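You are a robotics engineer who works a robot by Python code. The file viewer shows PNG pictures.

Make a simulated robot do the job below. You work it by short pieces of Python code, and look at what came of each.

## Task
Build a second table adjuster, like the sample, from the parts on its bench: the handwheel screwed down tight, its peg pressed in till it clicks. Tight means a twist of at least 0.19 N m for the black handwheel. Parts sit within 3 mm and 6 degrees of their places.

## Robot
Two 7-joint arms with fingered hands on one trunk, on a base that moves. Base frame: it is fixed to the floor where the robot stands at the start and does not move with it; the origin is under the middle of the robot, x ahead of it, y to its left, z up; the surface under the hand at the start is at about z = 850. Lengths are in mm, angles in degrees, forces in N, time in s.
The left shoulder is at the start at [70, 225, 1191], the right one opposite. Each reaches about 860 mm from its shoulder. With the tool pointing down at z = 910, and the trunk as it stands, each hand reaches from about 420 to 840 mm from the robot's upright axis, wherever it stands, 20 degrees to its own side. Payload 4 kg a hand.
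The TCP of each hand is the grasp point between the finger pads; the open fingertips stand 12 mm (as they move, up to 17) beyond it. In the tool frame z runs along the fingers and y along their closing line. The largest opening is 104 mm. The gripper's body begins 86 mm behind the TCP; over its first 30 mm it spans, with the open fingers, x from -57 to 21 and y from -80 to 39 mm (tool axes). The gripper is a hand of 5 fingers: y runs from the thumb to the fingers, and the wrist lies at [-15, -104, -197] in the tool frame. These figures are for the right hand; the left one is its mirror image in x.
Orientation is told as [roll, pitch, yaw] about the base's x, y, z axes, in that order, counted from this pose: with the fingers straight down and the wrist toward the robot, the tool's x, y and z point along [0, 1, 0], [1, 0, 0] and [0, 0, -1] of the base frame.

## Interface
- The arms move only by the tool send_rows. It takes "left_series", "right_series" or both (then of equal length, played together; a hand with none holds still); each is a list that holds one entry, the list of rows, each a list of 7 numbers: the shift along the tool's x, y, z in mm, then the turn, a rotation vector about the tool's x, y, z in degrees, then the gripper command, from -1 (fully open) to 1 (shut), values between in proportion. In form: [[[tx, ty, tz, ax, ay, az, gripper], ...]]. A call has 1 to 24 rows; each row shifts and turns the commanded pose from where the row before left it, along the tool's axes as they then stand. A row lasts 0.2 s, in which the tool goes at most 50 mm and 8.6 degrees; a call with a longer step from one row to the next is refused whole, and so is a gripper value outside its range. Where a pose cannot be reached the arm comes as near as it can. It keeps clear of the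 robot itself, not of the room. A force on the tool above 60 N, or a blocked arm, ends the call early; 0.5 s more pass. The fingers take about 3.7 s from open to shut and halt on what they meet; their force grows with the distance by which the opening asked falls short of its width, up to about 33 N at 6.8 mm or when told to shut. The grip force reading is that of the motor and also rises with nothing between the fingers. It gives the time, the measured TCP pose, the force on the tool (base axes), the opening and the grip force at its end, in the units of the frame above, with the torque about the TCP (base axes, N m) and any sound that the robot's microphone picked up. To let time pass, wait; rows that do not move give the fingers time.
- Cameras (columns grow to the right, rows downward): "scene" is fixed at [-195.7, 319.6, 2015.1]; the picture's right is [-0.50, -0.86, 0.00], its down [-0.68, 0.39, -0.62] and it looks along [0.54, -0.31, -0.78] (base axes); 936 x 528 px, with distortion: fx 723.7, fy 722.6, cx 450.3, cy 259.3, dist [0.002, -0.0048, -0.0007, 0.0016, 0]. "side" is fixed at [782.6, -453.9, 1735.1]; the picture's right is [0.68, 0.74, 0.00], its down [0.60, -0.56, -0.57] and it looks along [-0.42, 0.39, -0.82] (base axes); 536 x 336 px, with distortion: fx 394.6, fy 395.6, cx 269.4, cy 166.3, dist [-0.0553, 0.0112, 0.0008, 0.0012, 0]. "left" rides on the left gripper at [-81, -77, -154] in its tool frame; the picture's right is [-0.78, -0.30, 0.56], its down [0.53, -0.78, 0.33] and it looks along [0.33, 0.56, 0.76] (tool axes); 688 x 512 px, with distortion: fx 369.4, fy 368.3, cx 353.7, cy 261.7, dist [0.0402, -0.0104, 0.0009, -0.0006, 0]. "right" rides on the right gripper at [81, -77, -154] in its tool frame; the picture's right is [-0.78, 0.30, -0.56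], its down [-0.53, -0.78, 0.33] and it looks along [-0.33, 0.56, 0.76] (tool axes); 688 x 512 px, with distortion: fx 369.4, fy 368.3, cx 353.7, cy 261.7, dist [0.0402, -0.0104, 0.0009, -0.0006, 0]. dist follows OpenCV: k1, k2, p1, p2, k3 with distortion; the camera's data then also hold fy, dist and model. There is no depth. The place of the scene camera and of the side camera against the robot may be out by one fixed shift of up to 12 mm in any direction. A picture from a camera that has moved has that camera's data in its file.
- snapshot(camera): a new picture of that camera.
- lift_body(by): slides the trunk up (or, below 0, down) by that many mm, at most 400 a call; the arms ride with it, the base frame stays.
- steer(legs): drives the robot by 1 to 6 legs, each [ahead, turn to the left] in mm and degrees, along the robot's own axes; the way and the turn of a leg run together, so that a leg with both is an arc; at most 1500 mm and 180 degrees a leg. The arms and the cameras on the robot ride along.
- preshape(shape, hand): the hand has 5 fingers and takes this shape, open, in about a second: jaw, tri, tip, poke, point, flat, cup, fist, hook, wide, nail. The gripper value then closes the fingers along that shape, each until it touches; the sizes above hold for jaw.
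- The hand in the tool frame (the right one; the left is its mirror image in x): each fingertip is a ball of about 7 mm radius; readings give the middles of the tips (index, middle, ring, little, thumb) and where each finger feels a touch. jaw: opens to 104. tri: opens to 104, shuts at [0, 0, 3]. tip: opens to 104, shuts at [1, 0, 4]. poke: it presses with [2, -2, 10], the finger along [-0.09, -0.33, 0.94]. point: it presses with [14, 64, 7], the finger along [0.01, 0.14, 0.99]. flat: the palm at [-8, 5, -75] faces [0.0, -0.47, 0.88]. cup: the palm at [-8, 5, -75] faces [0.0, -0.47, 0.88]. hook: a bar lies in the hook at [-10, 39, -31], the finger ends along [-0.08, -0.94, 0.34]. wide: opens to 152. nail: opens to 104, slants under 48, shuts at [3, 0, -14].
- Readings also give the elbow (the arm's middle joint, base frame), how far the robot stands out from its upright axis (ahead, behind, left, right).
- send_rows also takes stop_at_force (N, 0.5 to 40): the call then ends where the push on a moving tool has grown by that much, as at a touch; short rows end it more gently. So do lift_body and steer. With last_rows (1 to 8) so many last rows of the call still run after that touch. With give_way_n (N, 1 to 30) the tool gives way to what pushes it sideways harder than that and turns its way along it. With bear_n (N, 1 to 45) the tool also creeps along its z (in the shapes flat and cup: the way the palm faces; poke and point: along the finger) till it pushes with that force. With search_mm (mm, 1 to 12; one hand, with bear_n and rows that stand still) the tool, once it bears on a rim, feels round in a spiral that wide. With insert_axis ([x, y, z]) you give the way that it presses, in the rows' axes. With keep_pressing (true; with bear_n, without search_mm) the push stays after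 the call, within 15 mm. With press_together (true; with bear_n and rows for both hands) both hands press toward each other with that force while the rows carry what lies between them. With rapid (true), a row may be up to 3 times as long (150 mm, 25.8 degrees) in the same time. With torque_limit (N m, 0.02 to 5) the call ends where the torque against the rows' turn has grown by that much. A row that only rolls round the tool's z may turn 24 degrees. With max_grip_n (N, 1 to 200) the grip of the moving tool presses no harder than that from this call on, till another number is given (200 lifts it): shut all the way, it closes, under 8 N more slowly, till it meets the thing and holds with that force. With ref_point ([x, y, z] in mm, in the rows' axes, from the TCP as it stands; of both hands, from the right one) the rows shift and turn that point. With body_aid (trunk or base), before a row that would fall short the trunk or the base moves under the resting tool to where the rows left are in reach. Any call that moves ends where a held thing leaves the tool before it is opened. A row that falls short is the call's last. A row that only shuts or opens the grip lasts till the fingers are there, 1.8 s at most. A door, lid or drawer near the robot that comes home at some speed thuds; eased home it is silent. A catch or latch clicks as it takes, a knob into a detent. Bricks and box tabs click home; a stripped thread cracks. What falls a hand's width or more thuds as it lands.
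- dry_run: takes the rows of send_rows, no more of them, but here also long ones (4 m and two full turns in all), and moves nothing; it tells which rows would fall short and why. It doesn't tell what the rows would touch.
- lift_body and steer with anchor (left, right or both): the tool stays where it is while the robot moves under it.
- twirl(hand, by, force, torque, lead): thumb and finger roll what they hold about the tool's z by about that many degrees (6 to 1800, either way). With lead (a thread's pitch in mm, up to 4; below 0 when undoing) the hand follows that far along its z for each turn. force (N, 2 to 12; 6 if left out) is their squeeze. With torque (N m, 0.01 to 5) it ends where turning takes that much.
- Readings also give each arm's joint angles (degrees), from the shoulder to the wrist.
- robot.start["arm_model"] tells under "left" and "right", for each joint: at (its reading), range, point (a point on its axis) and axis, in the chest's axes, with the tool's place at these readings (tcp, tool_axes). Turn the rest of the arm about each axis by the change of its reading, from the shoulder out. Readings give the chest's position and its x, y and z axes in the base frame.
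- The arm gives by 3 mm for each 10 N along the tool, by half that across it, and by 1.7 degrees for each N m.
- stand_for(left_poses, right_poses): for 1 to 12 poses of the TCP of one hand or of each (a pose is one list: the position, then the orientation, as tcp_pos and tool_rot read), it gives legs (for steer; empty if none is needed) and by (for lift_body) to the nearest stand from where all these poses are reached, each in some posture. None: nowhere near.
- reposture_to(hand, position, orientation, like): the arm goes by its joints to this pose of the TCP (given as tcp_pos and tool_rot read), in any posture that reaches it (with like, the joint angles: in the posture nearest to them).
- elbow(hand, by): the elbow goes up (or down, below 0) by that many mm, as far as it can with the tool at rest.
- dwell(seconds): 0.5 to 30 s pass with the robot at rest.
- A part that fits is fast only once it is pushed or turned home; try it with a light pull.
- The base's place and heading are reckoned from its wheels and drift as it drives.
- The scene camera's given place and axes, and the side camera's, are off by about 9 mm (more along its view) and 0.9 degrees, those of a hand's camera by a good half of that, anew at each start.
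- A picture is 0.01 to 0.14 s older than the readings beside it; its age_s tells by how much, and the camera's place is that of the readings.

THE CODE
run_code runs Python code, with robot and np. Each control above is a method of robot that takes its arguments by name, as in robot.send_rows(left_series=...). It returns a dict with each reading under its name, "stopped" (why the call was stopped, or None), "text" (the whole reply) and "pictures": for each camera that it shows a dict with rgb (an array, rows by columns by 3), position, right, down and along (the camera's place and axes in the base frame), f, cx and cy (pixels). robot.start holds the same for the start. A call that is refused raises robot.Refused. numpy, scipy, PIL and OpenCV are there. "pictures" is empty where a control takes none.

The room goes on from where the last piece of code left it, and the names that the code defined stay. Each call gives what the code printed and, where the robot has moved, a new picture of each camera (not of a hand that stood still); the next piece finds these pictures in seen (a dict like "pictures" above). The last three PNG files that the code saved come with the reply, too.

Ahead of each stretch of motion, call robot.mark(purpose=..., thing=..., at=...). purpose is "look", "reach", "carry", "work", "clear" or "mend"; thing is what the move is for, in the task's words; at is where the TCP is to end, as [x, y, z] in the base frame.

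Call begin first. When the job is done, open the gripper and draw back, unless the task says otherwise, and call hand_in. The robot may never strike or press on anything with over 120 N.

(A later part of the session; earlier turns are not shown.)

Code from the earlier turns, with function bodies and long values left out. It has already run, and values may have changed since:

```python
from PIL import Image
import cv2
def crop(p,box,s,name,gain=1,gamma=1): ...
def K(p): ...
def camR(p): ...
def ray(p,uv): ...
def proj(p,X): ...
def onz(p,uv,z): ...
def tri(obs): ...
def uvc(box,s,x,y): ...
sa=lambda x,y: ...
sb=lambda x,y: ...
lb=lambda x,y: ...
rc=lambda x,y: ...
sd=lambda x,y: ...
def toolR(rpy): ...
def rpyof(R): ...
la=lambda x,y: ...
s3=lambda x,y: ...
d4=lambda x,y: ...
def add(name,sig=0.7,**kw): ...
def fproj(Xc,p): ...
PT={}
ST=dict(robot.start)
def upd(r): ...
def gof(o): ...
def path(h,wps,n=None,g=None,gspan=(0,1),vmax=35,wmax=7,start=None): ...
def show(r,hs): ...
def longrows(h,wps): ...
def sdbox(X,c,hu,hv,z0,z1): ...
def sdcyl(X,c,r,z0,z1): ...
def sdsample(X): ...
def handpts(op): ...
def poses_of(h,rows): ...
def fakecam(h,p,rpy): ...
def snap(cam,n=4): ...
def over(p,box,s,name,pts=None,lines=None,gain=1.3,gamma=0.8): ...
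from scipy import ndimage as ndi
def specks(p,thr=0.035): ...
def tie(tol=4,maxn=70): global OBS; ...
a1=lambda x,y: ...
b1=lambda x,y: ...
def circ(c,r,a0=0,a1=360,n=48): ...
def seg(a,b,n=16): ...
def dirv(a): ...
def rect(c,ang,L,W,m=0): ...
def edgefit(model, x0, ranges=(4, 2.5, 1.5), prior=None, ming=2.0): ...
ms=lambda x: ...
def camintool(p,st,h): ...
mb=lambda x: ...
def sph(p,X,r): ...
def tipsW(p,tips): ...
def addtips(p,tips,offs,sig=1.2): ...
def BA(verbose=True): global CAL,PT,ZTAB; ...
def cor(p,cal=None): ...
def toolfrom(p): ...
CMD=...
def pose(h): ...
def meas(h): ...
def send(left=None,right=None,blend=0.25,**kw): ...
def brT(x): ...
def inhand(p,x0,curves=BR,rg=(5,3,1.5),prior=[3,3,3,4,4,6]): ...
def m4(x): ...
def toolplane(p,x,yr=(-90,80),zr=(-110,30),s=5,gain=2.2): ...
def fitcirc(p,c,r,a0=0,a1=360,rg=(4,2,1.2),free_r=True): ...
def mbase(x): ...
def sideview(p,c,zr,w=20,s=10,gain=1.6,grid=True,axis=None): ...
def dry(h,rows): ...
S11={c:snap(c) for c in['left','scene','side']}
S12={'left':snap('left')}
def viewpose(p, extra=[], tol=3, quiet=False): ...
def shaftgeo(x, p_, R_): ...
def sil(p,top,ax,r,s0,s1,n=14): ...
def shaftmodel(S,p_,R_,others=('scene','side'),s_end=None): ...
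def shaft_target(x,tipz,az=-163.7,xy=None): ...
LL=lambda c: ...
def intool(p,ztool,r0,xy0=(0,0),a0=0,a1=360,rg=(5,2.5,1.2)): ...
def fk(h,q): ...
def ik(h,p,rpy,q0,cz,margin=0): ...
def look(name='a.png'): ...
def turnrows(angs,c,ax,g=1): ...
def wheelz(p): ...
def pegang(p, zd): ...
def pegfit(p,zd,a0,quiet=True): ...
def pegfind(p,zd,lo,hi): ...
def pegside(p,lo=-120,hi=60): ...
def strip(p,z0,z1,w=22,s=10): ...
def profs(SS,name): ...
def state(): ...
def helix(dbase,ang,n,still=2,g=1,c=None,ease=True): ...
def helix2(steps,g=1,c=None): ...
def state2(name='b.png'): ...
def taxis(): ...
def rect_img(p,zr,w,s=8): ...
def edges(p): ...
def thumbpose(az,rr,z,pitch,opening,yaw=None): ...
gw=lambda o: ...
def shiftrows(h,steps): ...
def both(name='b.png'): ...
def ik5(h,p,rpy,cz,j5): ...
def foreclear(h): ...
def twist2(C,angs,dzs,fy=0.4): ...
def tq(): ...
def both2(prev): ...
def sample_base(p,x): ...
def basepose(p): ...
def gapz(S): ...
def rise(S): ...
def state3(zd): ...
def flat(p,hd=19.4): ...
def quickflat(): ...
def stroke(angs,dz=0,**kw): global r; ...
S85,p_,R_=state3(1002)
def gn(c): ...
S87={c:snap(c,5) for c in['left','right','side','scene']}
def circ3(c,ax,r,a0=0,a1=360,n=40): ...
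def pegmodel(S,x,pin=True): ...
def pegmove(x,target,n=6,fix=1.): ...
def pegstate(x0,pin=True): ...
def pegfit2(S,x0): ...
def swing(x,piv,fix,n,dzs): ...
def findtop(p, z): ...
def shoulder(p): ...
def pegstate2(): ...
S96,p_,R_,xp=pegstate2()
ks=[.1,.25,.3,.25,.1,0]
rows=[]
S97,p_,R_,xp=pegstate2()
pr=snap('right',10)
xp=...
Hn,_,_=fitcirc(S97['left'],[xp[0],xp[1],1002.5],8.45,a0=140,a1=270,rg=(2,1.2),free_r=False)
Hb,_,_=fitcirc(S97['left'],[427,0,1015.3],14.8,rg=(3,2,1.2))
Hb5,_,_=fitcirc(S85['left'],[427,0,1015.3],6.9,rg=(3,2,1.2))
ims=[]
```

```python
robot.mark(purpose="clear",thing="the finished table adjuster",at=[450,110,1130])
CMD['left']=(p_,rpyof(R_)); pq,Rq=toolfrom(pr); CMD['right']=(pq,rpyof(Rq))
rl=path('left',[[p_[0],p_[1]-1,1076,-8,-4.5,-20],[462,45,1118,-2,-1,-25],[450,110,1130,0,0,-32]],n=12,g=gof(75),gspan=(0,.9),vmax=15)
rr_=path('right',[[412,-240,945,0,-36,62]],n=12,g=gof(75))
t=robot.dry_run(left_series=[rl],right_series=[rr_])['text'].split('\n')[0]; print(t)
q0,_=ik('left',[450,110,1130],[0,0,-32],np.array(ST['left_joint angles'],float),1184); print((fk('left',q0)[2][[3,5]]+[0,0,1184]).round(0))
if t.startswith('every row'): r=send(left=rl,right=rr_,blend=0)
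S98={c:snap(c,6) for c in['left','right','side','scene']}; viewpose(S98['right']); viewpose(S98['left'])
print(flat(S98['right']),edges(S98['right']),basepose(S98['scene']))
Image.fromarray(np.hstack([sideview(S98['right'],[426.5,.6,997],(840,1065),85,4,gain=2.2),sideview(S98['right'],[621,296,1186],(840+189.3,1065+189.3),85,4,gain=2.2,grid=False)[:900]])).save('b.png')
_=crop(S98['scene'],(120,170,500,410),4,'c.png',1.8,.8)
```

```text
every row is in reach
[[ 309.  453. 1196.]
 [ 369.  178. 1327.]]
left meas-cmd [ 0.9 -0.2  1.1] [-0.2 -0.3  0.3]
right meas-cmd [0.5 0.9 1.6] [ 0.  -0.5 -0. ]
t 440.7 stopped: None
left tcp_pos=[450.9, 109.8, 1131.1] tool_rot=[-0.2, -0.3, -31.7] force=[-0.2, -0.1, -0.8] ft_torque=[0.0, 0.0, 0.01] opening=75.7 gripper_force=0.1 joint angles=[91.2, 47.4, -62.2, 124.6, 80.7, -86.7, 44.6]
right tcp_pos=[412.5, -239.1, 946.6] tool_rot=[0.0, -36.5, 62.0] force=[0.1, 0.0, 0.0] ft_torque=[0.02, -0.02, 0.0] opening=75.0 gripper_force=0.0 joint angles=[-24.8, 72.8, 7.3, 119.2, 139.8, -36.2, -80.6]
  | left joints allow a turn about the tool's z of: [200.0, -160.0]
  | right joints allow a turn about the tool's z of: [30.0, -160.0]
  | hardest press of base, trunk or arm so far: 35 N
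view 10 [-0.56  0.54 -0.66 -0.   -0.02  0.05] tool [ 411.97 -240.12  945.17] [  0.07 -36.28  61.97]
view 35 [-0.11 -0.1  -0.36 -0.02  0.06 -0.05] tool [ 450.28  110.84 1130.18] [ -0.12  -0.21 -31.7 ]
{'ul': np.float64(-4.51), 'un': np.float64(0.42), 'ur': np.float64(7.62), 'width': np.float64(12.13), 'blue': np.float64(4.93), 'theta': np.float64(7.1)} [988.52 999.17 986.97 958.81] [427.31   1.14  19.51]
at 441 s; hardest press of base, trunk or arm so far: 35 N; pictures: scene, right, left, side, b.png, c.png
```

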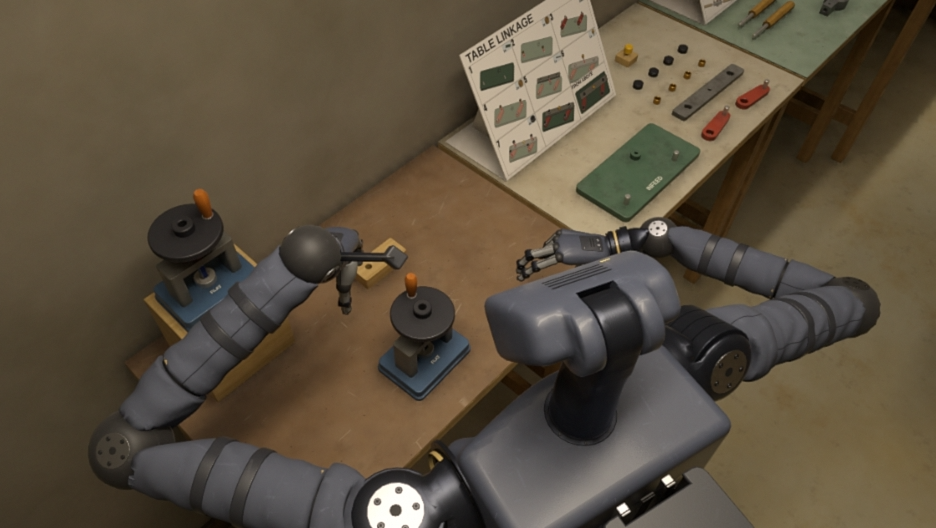

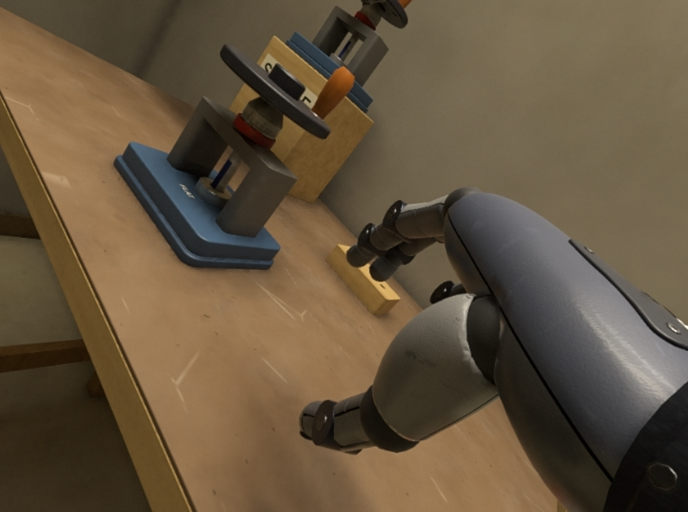

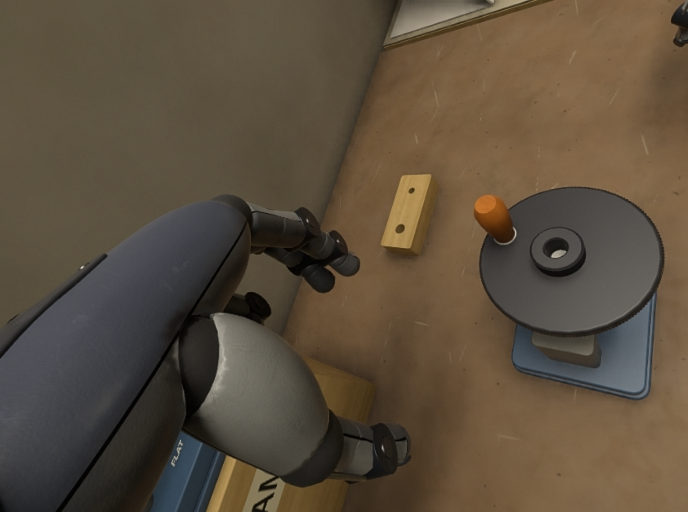

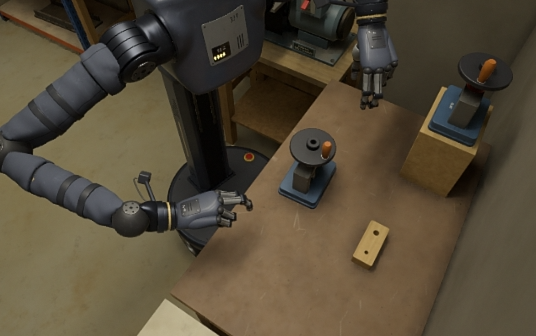

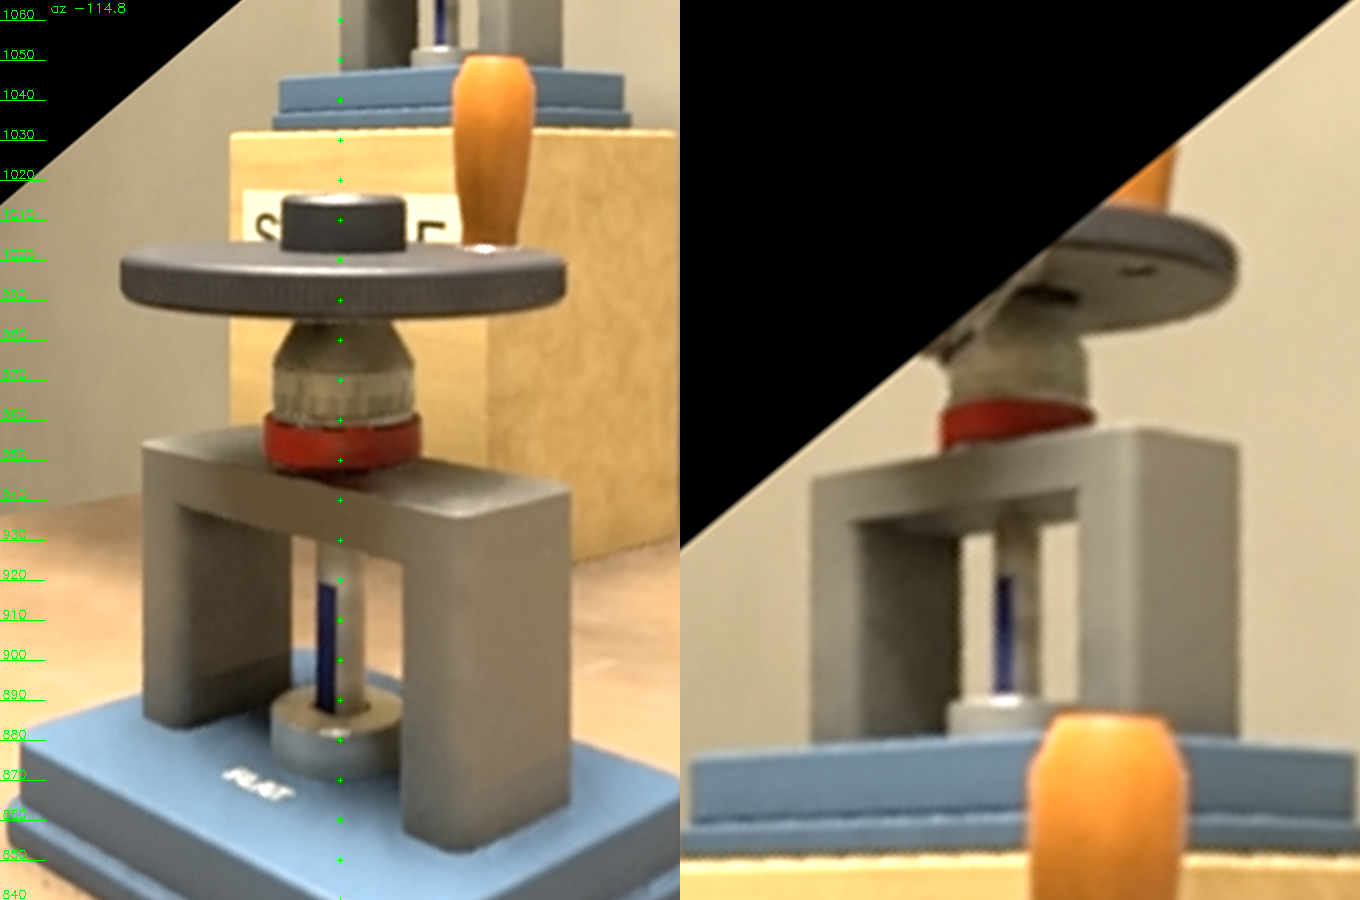

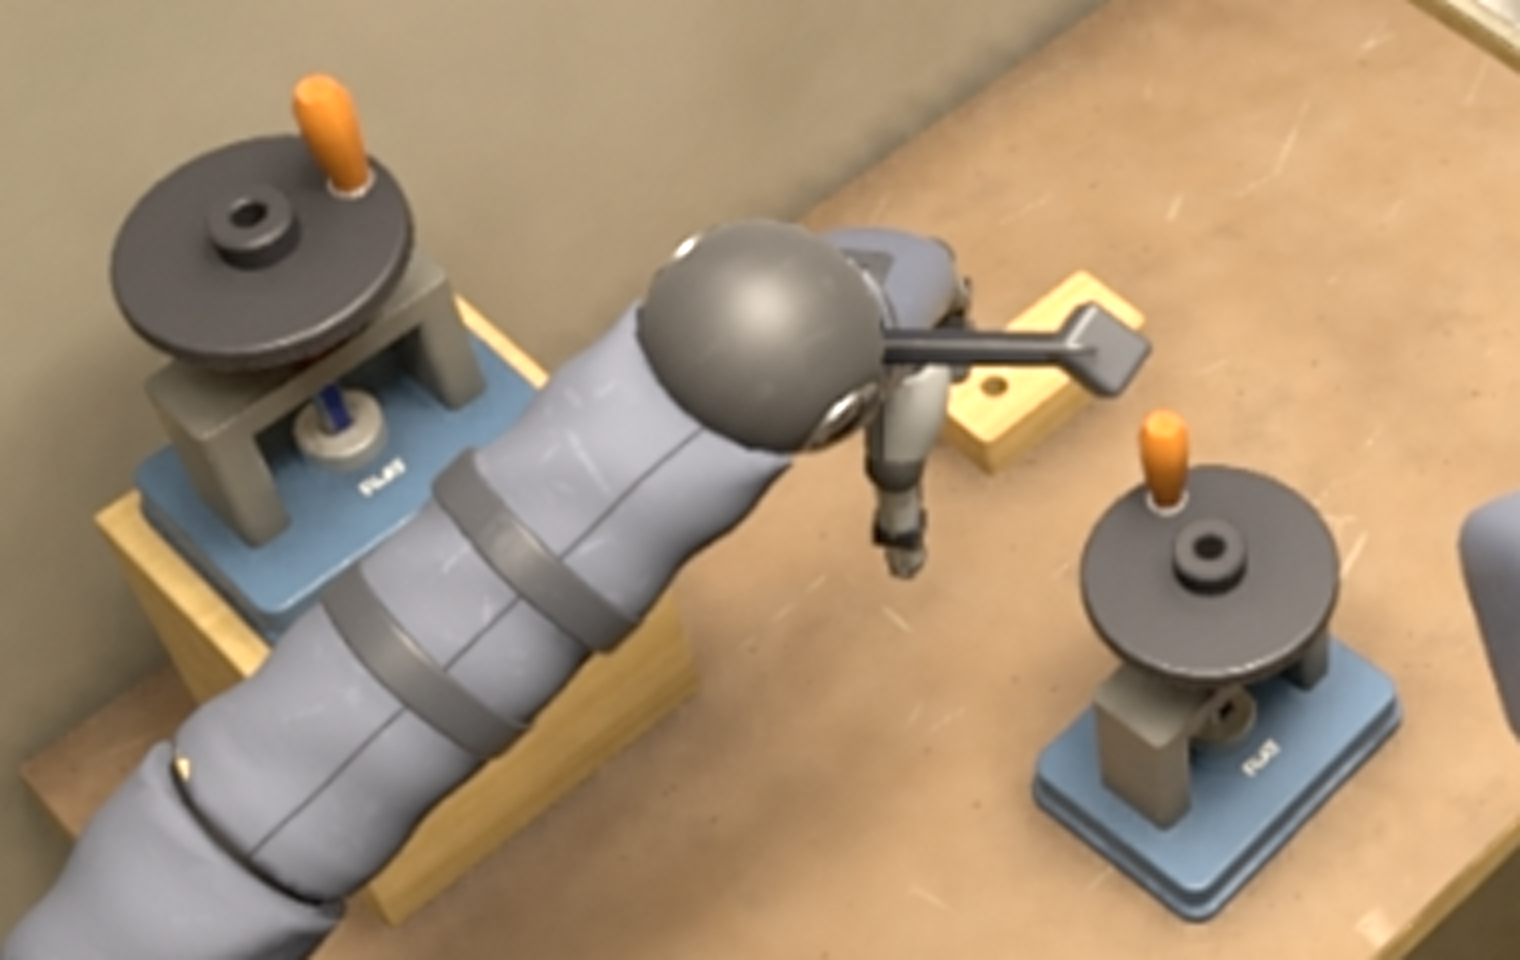

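Request:
hand_in()

```text
Handed in.
```

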